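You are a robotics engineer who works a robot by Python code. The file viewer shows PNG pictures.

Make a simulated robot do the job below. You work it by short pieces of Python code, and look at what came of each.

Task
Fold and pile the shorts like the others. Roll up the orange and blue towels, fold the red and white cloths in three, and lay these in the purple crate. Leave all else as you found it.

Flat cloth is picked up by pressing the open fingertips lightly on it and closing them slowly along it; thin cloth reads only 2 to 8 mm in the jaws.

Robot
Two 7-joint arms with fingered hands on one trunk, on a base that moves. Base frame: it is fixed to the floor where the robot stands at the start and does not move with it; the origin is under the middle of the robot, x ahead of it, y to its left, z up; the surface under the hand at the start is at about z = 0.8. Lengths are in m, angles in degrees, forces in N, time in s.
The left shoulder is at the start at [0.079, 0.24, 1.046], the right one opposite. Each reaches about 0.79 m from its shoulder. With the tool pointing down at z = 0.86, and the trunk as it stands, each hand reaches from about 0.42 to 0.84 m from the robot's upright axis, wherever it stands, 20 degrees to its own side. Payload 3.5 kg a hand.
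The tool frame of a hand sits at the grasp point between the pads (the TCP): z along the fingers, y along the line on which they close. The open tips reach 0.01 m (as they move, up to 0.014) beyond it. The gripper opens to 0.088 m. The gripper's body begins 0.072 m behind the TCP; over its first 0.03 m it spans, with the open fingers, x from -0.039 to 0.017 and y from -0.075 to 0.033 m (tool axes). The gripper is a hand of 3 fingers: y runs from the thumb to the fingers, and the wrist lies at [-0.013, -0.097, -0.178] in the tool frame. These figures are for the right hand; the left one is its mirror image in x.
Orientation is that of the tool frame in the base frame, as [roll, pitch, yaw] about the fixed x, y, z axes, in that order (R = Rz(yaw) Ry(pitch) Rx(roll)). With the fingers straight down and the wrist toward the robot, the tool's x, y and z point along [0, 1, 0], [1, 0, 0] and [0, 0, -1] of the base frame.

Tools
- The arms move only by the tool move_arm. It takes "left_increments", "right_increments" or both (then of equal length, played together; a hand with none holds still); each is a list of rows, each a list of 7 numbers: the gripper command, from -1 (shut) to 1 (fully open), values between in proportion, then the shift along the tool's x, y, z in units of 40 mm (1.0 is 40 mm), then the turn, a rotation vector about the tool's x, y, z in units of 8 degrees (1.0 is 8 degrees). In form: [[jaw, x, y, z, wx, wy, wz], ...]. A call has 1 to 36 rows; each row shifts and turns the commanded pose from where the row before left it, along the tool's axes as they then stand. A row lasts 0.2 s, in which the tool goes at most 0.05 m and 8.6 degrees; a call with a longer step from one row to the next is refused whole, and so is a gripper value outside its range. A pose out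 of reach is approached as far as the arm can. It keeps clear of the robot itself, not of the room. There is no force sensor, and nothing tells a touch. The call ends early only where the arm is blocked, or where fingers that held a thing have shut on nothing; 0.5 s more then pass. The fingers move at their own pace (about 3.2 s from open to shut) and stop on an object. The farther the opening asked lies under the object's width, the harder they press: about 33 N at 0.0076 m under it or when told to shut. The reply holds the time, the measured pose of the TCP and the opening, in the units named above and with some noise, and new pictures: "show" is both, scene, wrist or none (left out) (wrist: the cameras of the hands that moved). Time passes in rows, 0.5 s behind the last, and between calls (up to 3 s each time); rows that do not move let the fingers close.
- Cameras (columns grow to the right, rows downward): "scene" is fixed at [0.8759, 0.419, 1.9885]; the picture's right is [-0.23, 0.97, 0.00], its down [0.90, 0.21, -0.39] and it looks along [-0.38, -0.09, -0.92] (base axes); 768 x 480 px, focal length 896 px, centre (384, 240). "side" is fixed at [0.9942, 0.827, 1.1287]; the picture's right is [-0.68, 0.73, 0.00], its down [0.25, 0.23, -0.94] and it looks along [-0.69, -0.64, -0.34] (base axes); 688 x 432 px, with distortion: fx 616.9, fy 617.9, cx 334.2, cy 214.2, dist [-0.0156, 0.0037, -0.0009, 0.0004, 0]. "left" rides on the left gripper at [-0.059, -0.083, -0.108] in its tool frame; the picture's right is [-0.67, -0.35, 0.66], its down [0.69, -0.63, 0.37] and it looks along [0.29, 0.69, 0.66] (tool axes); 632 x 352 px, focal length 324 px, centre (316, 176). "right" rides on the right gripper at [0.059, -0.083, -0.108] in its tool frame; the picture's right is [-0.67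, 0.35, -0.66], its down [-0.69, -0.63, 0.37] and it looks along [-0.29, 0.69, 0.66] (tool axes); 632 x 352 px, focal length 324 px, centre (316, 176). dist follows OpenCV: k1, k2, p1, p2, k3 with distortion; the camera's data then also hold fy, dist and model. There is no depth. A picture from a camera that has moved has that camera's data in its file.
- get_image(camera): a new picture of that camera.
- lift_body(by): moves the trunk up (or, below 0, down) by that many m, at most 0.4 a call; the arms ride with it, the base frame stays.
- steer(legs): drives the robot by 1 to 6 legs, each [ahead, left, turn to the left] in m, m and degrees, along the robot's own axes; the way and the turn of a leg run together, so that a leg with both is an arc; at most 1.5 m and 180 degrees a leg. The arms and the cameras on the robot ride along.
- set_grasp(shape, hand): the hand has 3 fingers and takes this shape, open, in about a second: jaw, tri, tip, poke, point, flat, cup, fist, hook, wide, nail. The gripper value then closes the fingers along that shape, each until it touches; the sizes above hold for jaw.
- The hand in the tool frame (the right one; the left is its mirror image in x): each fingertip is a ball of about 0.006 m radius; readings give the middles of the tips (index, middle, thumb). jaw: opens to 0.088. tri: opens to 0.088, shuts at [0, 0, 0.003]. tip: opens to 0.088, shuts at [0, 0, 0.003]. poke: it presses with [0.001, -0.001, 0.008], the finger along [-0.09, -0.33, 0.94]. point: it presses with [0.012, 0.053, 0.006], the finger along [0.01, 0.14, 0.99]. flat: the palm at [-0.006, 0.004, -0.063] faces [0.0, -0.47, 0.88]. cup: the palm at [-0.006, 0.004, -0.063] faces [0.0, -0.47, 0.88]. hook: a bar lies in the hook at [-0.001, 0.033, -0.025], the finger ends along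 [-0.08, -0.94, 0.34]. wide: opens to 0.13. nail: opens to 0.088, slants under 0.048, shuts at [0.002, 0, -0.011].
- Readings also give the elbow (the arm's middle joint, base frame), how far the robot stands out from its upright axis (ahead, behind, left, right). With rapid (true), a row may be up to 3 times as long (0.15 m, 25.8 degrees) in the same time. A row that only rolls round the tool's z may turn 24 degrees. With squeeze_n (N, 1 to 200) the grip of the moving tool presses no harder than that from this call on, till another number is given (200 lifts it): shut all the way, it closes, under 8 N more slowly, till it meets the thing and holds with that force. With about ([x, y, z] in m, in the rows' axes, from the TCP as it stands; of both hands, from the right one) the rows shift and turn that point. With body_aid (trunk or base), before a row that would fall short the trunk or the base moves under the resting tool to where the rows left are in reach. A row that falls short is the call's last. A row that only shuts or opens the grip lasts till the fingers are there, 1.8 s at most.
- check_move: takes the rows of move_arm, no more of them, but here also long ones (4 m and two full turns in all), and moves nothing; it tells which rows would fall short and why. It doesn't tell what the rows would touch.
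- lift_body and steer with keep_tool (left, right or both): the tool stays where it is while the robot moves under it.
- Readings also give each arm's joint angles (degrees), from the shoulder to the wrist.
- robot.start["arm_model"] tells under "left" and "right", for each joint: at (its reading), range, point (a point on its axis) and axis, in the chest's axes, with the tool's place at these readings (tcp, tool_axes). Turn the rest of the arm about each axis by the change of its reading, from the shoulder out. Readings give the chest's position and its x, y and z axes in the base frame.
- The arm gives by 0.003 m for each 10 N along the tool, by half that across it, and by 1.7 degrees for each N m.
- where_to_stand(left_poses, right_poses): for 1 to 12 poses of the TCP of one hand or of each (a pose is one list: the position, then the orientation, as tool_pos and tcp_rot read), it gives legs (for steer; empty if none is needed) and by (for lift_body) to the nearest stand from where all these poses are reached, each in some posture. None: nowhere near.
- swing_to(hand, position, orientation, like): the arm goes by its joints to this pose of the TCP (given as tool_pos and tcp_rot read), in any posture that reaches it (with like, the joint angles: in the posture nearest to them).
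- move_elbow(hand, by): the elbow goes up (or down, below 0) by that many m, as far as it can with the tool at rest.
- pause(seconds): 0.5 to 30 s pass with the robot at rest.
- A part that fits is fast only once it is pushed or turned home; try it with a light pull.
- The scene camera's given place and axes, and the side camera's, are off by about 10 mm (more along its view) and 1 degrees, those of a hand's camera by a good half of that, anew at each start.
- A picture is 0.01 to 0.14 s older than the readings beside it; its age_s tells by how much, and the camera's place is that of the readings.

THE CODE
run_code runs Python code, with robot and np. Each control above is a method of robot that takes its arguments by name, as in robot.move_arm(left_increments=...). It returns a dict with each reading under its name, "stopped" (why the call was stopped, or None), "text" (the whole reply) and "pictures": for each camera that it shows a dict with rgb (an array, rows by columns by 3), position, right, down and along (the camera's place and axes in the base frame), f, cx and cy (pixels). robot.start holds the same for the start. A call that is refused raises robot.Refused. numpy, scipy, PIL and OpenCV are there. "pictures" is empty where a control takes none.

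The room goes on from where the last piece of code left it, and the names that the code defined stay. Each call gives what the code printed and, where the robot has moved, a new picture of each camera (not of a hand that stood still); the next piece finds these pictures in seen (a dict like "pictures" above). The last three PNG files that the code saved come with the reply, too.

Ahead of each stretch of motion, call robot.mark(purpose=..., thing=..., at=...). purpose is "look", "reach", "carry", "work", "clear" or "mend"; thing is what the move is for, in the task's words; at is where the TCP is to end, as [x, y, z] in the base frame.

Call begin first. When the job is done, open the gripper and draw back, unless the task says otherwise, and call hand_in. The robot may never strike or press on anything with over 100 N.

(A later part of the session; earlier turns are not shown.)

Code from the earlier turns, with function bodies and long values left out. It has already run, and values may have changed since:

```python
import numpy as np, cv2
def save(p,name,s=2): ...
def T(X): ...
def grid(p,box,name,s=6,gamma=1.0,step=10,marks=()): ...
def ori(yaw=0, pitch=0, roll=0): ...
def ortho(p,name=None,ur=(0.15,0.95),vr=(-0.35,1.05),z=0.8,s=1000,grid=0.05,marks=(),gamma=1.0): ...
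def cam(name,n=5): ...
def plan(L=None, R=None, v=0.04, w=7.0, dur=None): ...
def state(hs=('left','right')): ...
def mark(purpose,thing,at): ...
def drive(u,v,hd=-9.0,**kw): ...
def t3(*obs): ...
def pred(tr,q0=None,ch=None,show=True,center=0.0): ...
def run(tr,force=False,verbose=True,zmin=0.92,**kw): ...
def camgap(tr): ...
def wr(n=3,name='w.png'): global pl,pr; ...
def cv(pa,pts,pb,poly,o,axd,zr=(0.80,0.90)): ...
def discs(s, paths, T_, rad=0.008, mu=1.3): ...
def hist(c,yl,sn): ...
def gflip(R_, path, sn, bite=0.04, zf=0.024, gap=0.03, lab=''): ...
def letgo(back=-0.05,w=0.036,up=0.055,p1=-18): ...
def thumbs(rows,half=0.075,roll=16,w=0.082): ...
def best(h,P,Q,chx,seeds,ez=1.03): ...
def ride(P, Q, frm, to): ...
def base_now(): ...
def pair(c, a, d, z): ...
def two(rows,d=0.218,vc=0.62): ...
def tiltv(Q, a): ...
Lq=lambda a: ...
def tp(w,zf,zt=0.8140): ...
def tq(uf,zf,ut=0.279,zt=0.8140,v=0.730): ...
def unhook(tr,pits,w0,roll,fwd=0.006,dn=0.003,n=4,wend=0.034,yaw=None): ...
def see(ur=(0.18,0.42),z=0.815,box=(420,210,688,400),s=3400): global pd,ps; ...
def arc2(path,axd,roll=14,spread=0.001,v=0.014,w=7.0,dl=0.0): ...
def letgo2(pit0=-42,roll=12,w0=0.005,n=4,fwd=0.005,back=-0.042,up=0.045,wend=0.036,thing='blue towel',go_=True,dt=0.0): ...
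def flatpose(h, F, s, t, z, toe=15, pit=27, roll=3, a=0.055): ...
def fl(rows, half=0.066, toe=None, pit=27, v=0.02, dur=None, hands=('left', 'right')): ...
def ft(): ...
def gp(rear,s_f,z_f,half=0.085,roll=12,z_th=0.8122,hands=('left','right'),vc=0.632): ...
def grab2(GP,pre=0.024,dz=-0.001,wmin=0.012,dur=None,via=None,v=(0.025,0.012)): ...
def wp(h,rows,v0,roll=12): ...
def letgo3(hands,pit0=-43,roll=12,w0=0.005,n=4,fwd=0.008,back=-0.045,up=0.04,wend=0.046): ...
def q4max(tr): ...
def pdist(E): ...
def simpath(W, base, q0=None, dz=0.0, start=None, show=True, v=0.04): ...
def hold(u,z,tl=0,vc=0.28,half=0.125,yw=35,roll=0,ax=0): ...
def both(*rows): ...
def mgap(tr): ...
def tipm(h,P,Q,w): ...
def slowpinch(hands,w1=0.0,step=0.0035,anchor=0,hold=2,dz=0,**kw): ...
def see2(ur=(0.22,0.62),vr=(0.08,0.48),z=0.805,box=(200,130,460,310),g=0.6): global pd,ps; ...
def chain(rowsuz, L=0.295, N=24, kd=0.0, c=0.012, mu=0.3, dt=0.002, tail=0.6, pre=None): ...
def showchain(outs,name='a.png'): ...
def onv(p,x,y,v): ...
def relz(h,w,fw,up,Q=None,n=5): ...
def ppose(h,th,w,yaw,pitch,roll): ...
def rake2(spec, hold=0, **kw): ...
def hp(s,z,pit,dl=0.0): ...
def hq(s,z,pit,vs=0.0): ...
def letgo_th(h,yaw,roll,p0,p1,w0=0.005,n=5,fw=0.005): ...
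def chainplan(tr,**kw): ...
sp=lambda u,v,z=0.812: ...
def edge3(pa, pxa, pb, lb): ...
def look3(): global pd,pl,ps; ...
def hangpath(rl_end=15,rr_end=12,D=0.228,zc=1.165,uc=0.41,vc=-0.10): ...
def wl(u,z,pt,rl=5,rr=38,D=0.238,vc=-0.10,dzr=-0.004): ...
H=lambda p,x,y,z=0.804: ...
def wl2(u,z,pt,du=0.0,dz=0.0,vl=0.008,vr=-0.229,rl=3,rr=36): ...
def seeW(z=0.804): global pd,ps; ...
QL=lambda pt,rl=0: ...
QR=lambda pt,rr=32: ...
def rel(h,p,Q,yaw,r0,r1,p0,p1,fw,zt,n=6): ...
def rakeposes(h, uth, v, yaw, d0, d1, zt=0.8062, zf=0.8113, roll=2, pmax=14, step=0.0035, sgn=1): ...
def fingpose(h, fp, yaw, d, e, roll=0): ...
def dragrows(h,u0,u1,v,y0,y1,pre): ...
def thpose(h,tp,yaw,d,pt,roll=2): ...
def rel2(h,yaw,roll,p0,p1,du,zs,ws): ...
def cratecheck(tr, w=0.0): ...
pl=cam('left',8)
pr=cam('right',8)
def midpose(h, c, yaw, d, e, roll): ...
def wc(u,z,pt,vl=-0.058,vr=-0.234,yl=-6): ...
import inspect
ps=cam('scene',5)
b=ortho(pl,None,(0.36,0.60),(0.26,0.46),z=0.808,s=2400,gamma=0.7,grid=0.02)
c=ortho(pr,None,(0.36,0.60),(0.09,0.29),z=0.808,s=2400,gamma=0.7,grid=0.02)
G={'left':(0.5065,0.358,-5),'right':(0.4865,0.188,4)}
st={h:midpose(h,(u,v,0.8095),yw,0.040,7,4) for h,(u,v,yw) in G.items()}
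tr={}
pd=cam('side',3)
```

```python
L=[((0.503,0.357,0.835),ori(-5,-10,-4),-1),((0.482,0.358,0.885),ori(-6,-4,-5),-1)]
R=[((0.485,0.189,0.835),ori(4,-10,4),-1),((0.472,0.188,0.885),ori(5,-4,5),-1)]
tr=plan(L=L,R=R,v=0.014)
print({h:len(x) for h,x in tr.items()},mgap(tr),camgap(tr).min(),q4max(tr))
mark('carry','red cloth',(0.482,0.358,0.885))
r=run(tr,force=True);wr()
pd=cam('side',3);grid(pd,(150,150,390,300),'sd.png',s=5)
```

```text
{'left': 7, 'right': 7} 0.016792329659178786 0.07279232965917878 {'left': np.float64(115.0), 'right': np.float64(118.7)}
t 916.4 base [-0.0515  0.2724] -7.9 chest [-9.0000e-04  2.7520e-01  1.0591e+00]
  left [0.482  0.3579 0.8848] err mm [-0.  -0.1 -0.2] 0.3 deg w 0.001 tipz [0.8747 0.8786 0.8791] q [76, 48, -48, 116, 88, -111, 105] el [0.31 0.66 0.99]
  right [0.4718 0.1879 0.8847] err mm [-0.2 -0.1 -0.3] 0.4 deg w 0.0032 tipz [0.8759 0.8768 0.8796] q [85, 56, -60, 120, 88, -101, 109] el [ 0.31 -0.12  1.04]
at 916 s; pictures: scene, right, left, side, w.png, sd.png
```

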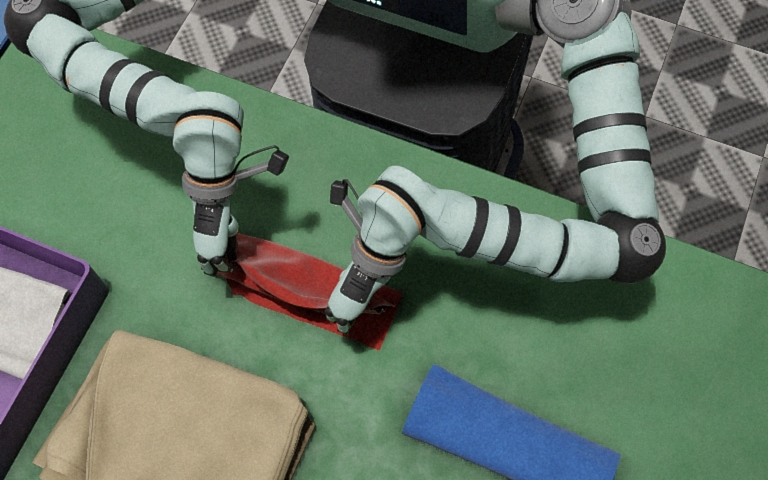

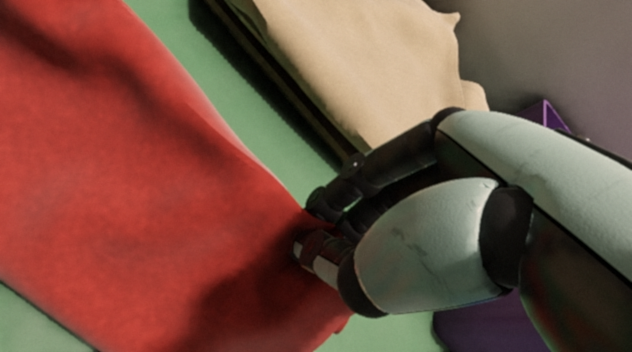

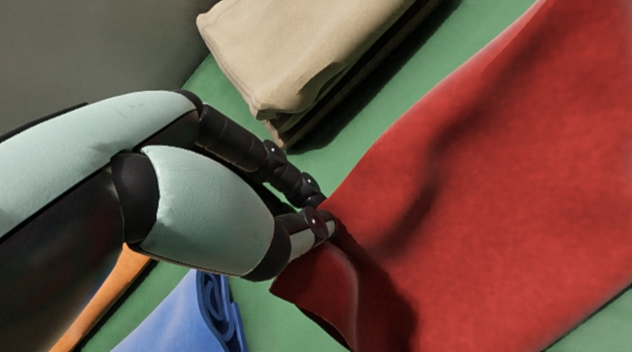

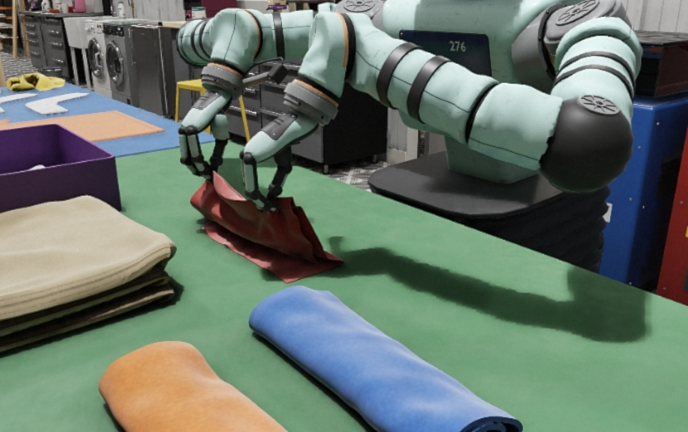

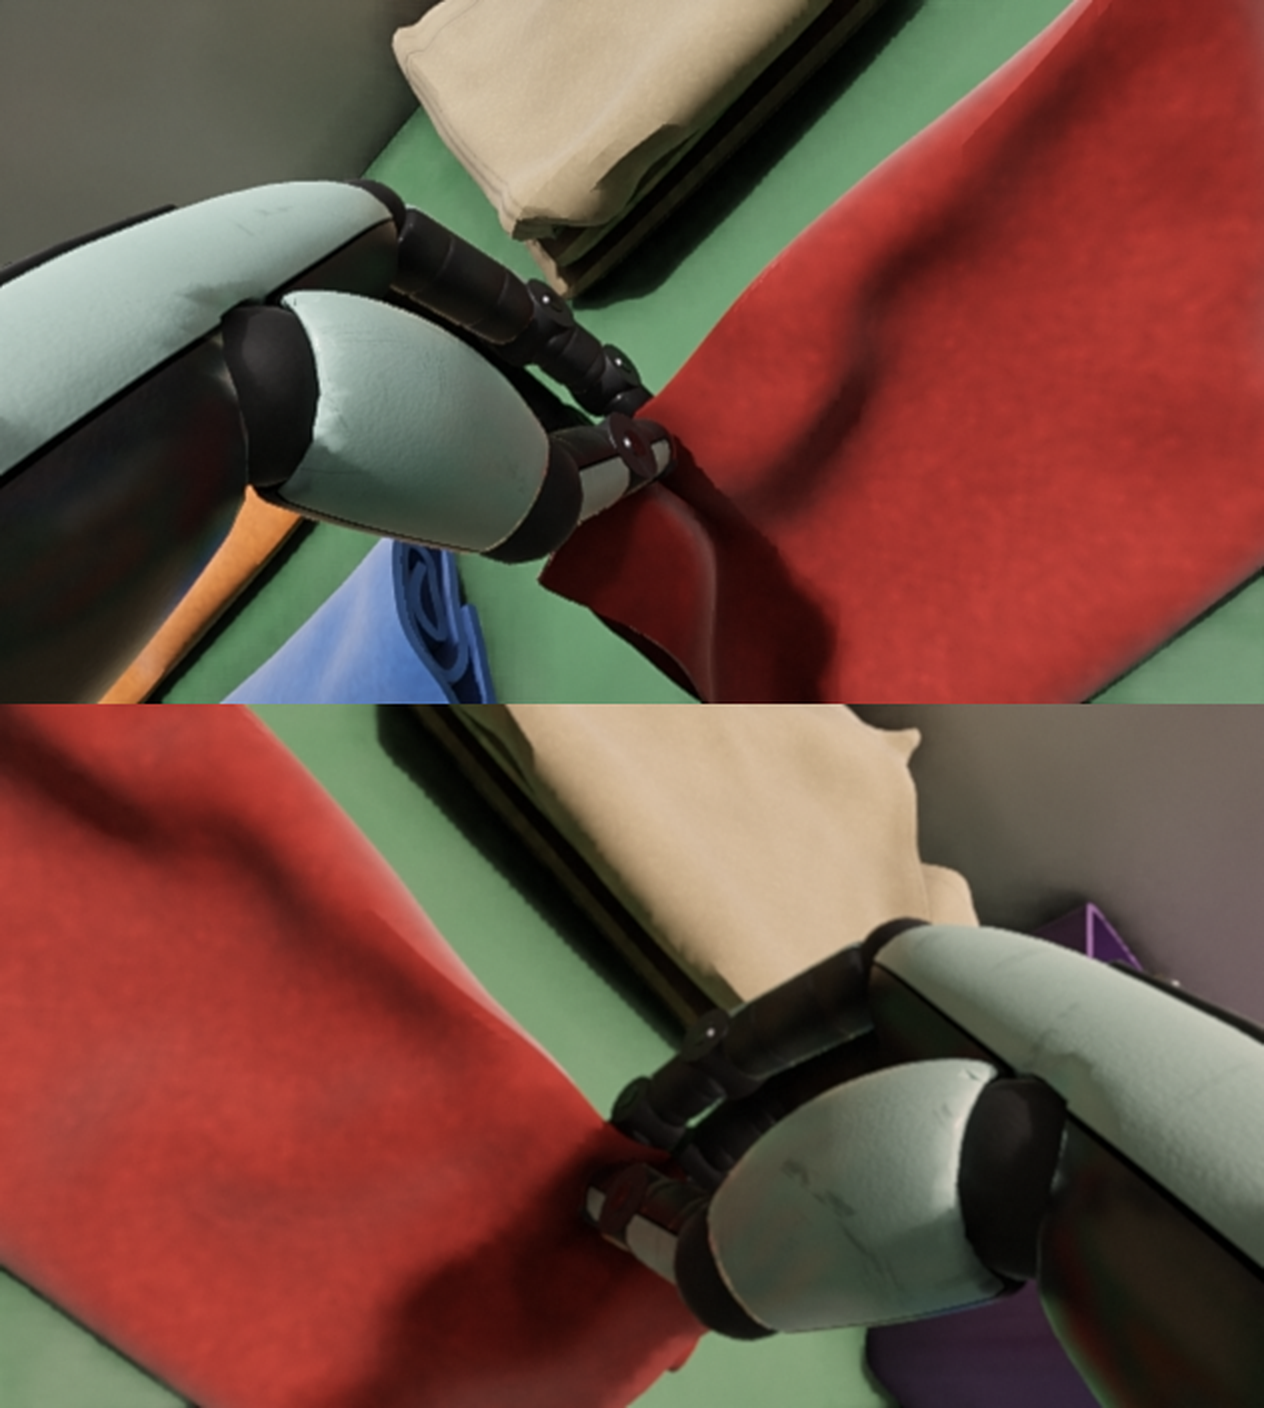

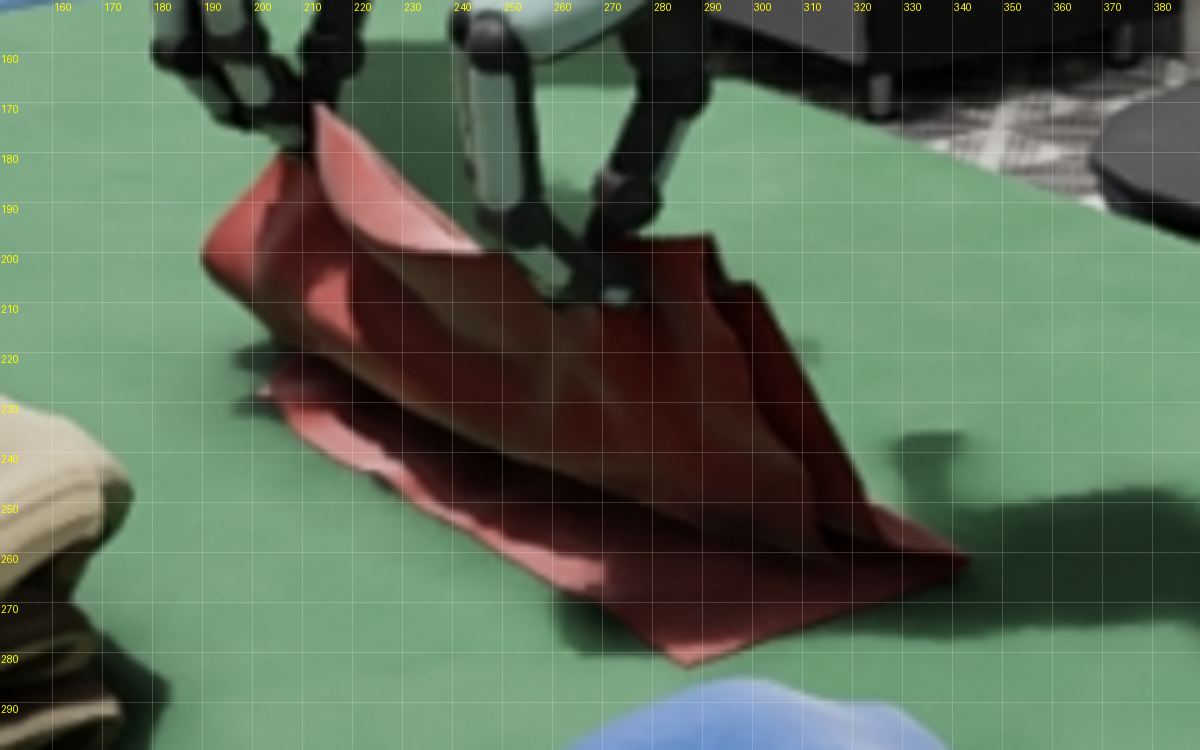

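```python
L=[((0.470,0.360,0.95),ori(-6,2,-6),None),((0.49,0.361,1.03),ori(-6,8,-6),None),((0.515,0.361,1.105),ori(-6,12,-6),None)]
R=[((0.466,0.187,0.95),ori(6,2,6),None),((0.49,0.186,1.03),ori(6,8,6),None),((0.515,0.186,1.105),ori(6,12,6),None)]
tr=plan(L=L,R=R,v=0.022)
print({h:len(x) for h,x in tr.items()},mgap(tr),camgap(tr).min(),q4max(tr))
mark('carry','red cloth',(0.515,0.361,1.105))
r=run(tr,force=True);wr()
pd=cam('side',5);grid(pd,(140,0,380,220),'sd.png',s=5,gamma=0.7)
```

```text
{'left': 13, 'right': 13} 0.027512188949235208 0.0835121889492352 {'left': np.float64(121.4), 'right': np.float64(123.5)}
t 919.5 base [-0.0515  0.2724] -7.9 chest [-0.0015  0.2753  1.0595]
  left [0.5149 0.3607 1.1048] err mm [-0.1 -0.3 -0.2] 0.2 deg w 0.0006 tipz [1.0972 1.0985 1.099 ] q [99, 52, -38, 108, 100, -119, 103] el [0.32 0.64 1.1 ]
  right [0.5138 0.186  1.1048] err mm [-1.2 -0.  -0.2] 0.3 deg w 0.0032 tipz [1.0984 1.0978 1.0996] q [105, 60, -49, 110, 101, -108, 101] el [ 0.31 -0.11  1.14]
at 921 s; pictures: scene, right, left, side, w.png, sd.png
```

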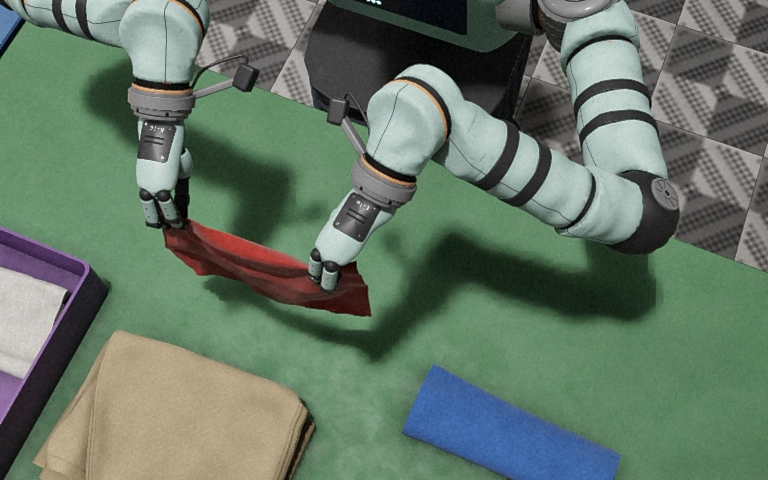

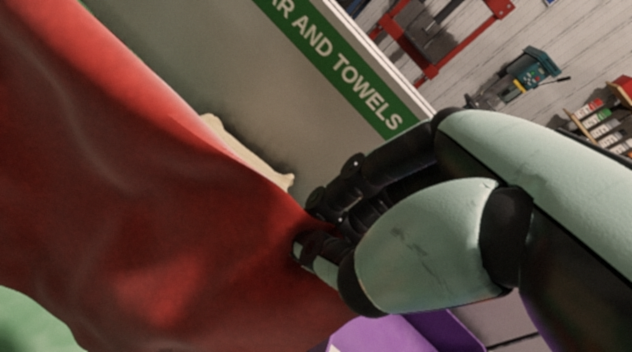

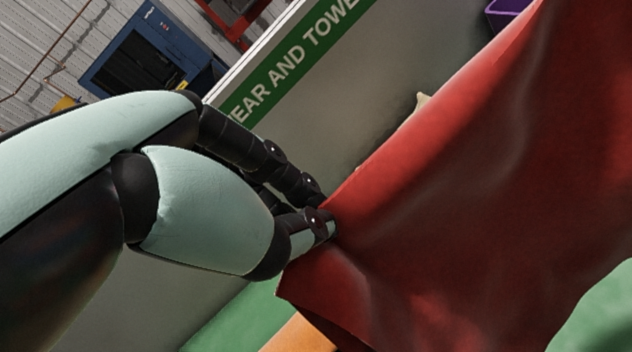

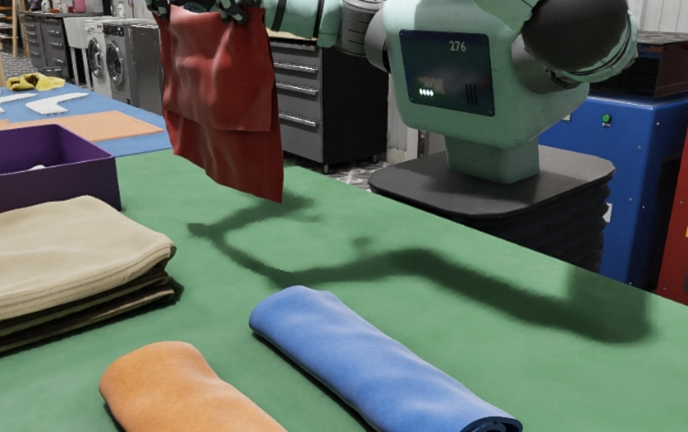

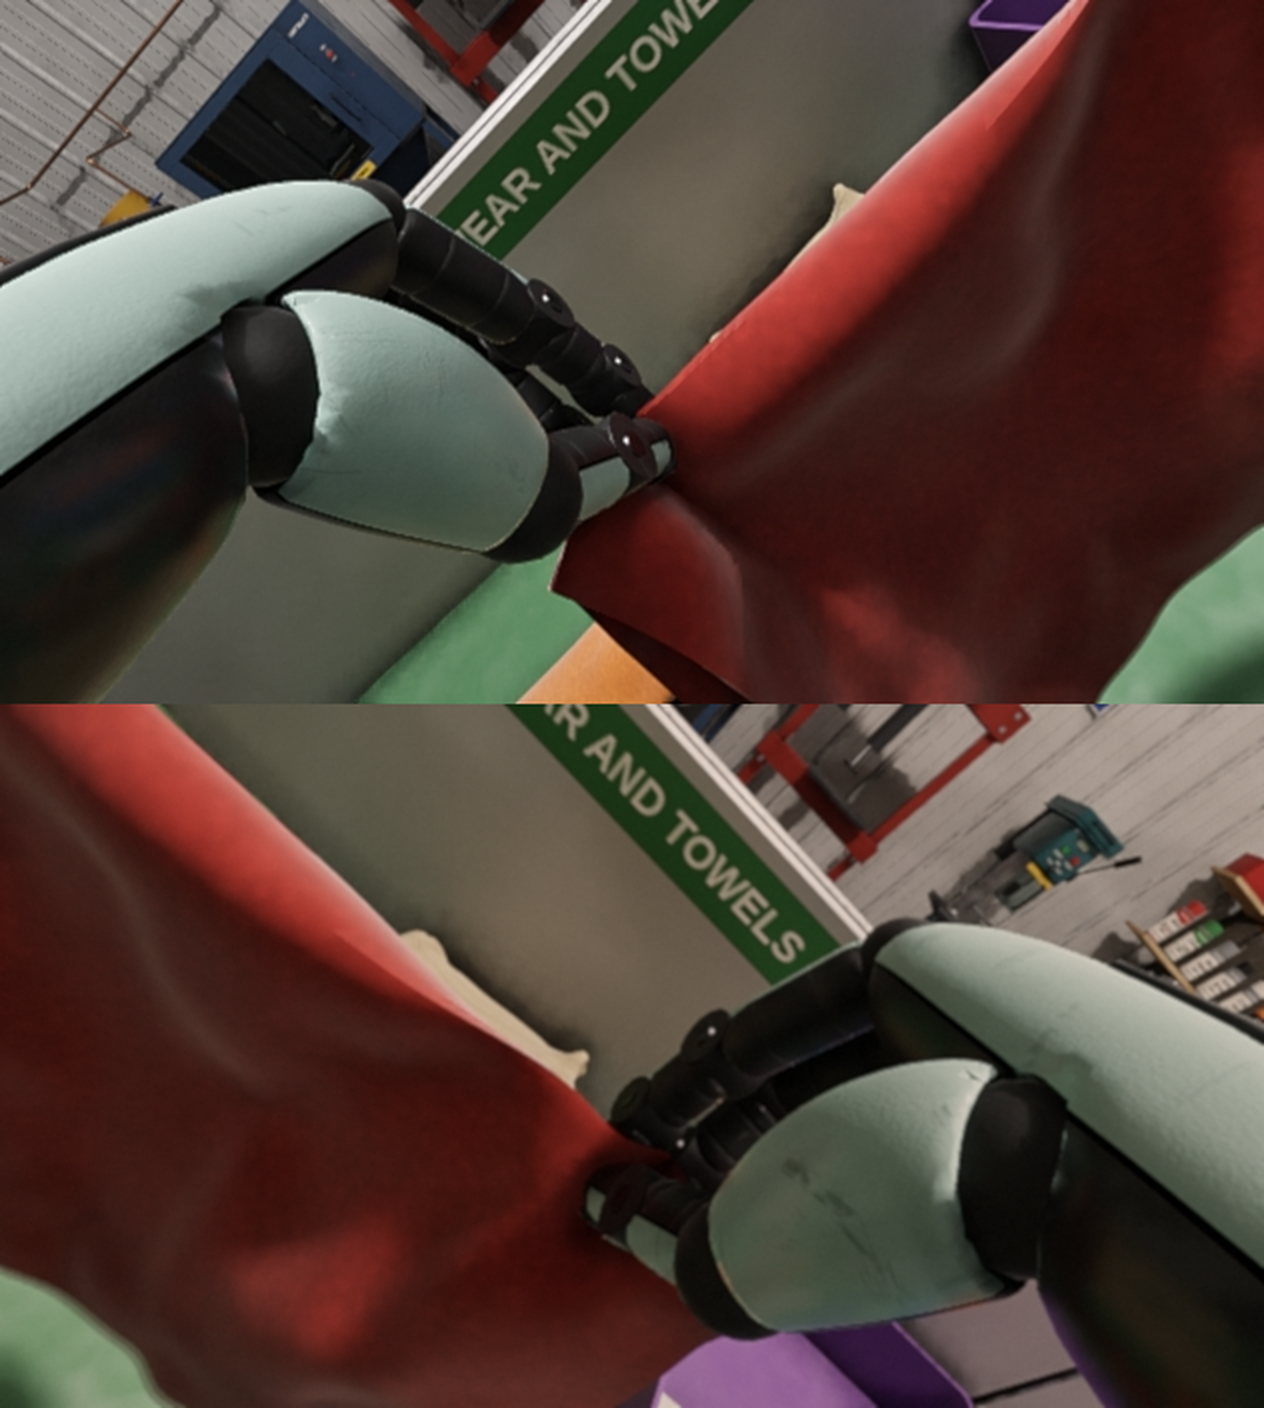

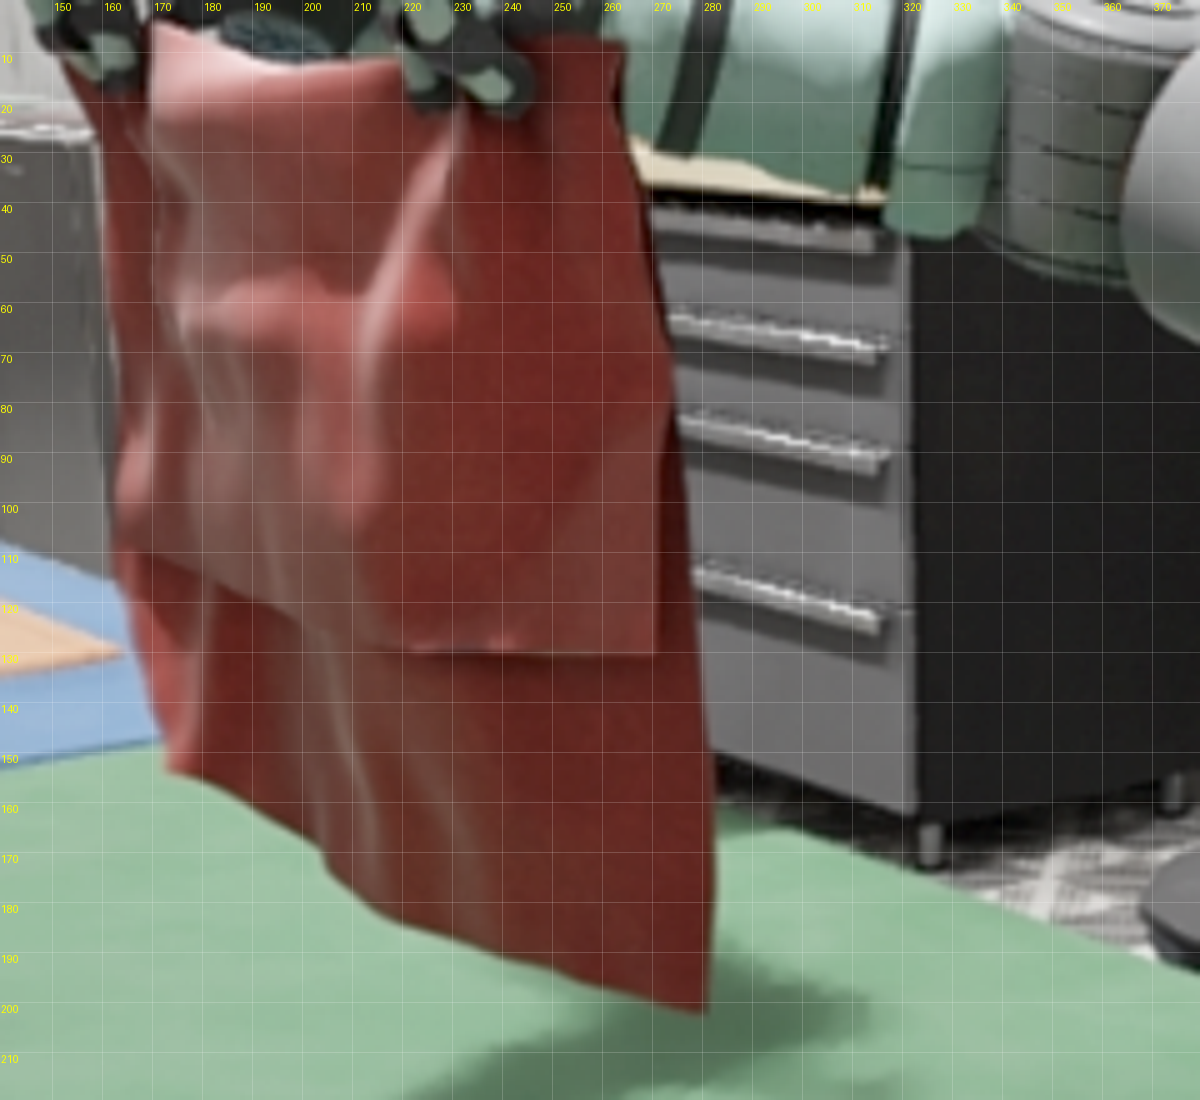

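```python
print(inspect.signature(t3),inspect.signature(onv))
ps=cam('scene',5)
grid(ps,(140,190,400,340),'sc.png',s=5,gamma=0.7)
for nm,px,v in (('top L',(265,8),0.408),('I L',(270,130),0.412),('F L',(281,202),0.412),('I R',(162,108),0.15),('F R',(173,154),0.15),('I mid',(218,129),0.30),('F mid',(218,184),0.30)):
    print(nm,np.round(onv(pd,*px,v),3))
```

```text
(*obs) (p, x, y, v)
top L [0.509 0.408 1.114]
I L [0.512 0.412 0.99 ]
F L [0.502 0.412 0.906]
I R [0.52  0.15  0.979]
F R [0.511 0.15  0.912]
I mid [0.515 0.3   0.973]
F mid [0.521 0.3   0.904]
at 921 s; pictures: sc.png
```

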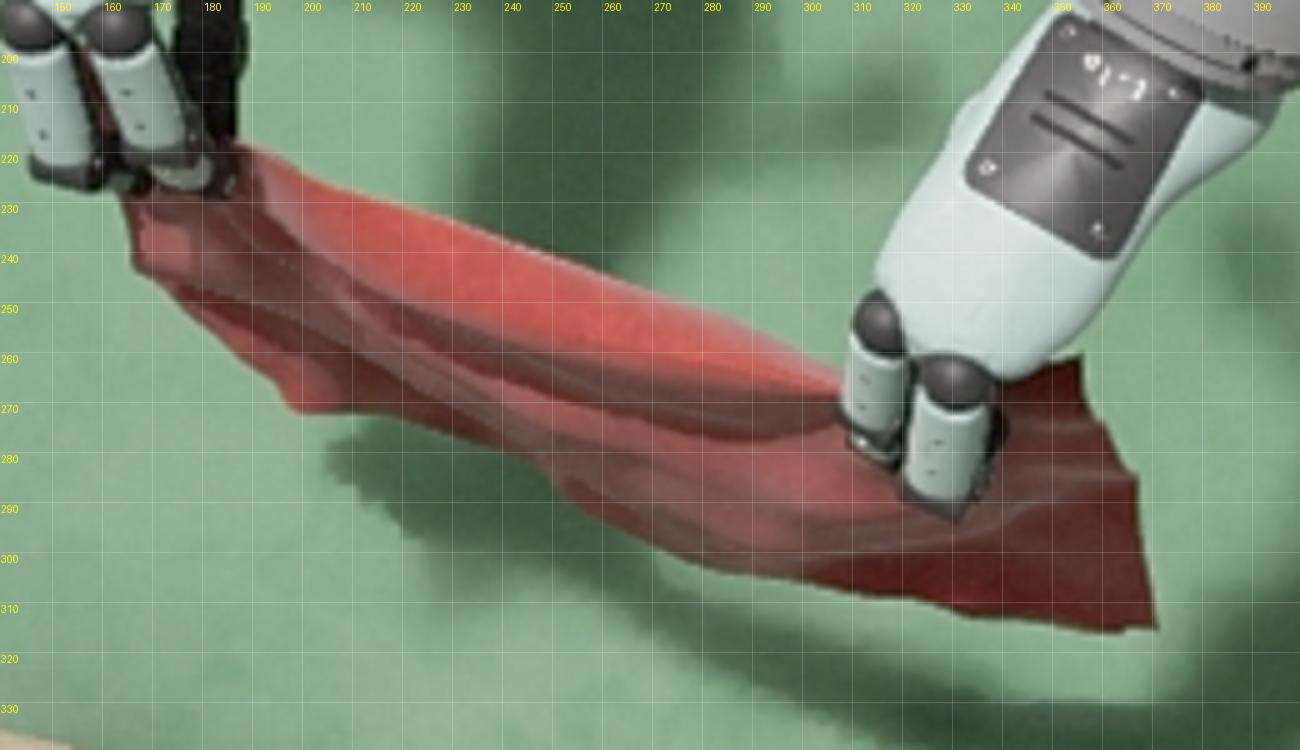

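```python
mark('carry','red cloth',(0.565,0.01,1.105))
r=drive(-0.005,-0.05,-10.8)
wr()
```

```text
t 923.9 base [-0.0018 -0.0457] -11.0 chest [ 0.0452 -0.0524  1.0594]
  left [0.5653 0.005  1.1047] err mm [0. 0. 0.] 0.0 deg w 0.0006 tipz [1.0971 1.0985 1.0989] q [99, 52, -38, 108, 100, -119, 103] el [0.39 0.3  1.11]
  right [ 0.5555 -0.1694  1.1044] err mm [0. 0. 0.] 0.0 deg w 0.0032 tipz [1.098  1.0974 1.0993] q [105, 60, -49, 109, 101, -108, 101] el [ 0.34 -0.45  1.14]
at 924 s; pictures: scene, right, left, side, w.png
```

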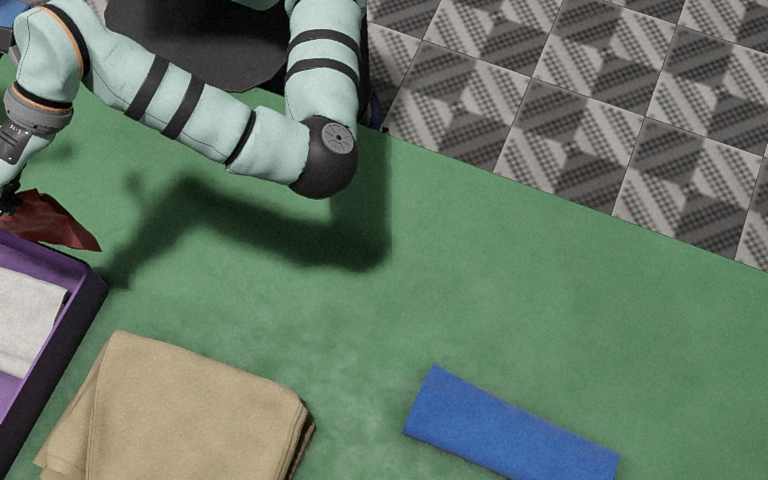

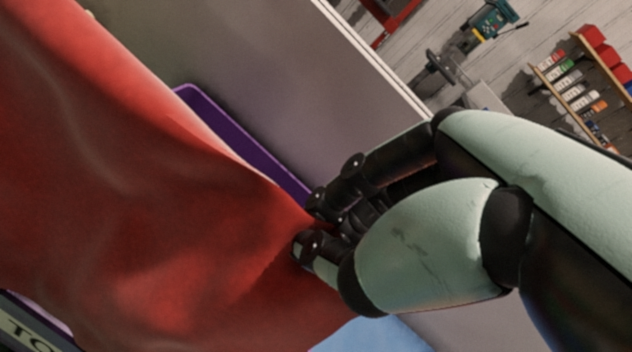

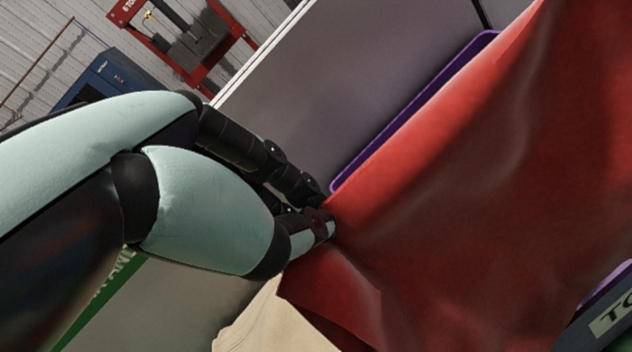

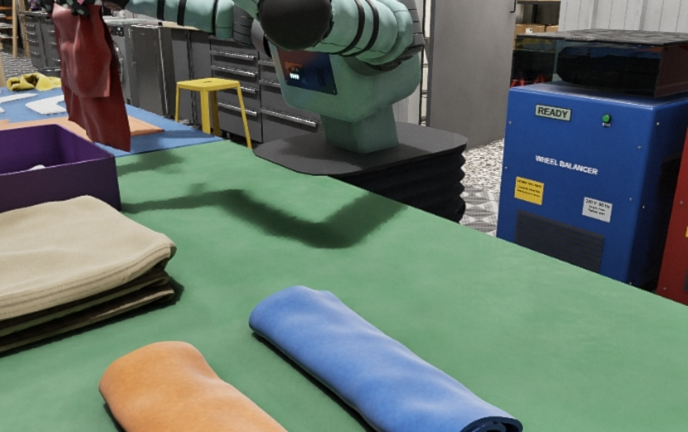

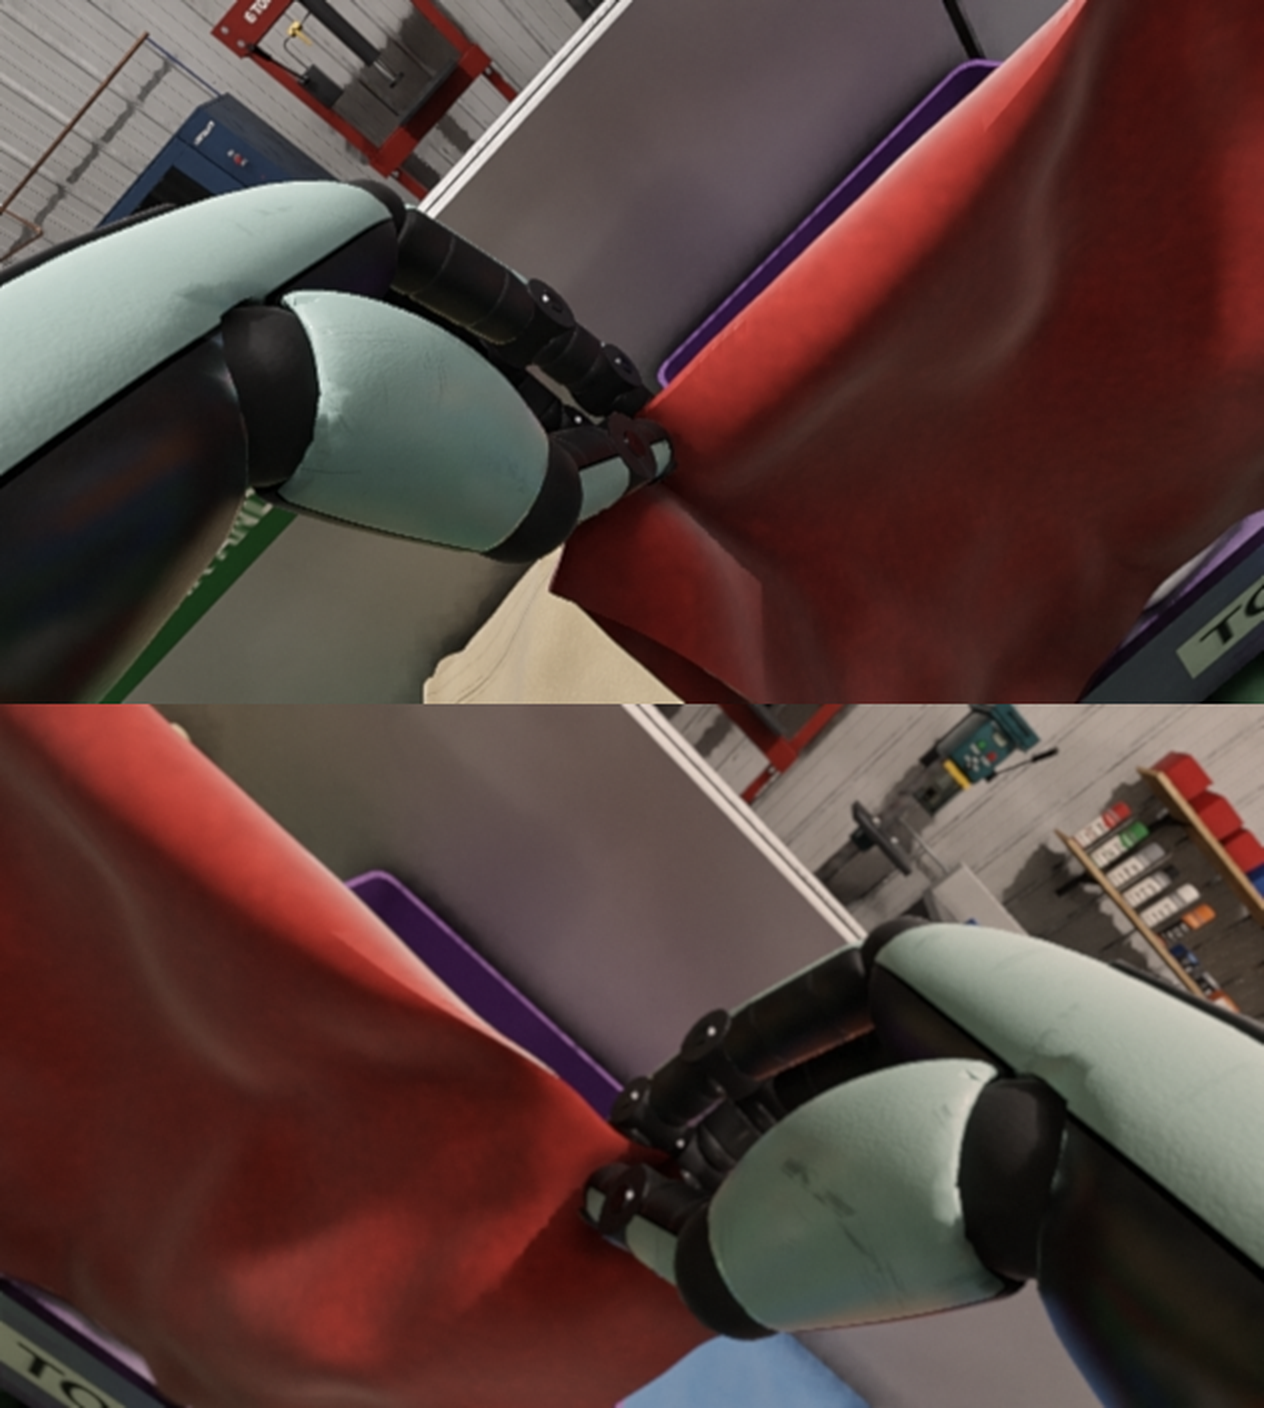

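```python
def wd(u,z,pt,vl=-0.0645,vr=-0.2395): return wc(u,z,pt,vl,vr)
rows=[wd(0.635,1.103,12,-0.05,-0.225),wd(0.705,1.07,12),wd(0.714,1.034,10),wd(0.692,1.015,8),wd(0.665,1.004,6),wd(0.630,0.978,3),wd(0.601,0.950,0)]
tr=plan(**both(*rows),v=[0.026,0.022,0.014,0.011,0.011,0.012,0.011])
print({h:len(x) for h,x in tr.items()},mgap(tr),camgap(tr).min(),q4max(tr),cratecheck(tr))
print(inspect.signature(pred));print(pred(tr))
for p,Q,j in tr['left']: print(np.round(T(p),3))
```

```text
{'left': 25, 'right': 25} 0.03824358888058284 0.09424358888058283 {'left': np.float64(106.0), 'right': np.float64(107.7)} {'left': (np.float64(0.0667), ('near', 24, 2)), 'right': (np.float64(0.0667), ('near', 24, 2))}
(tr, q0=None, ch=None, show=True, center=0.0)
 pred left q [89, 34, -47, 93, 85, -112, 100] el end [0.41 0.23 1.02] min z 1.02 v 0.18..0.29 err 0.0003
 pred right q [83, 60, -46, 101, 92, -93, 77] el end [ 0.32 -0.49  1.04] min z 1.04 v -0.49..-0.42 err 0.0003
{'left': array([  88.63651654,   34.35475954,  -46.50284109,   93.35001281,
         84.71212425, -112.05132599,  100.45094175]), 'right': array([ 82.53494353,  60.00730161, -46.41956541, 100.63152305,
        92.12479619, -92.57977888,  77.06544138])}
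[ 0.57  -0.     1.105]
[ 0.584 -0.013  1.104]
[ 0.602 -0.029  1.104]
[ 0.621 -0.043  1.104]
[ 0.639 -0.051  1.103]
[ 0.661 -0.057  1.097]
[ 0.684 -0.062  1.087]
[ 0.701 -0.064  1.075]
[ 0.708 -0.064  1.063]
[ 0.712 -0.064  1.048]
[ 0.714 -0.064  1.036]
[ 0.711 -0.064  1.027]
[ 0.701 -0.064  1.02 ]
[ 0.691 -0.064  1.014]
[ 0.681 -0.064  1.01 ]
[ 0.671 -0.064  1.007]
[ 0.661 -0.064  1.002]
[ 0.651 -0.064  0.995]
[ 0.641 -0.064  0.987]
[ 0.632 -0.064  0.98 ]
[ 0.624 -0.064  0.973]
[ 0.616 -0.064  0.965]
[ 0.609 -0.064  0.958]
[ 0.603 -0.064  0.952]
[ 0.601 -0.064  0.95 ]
at 924 s; pictures: none, as the robot has not moved
```

```python
mark('carry','red cloth',(0.601,-0.0645,0.950))
r=run(tr,force=True);wr()
ps=cam('scene',5);pd=cam('side',5)
grid(ps,(0,200,140,400),'sc.png',s=5,gamma=0.7)
grid(pd,(0,60,160,220),'sd.png',s=6,gamma=0.7)
```

```text
t 929.8 base [-0.0018 -0.0457] -11.0 chest [ 0.0453 -0.0521  1.0594]
  left [ 0.6006 -0.064   0.9498] err mm [-0.4  0.5 -0.2] 0.3 deg w 0.0006 tipz [0.9403 0.9438 0.9441] q [90, 35, -47, 94, 86, -112, 102] el [0.41 0.23 1.03]
  right [ 0.6005 -0.2392  0.9496] err mm [-0.5  0.3 -0.4] 0.3 deg w 0.0032 tipz [0.9415 0.9418 0.9445] q [83, 61, -47, 102, 92, -92, 78] el [ 0.32 -0.49  1.05]
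at 930 s; pictures: scene, right, left, side, w.png, sc.png, sd.png
```

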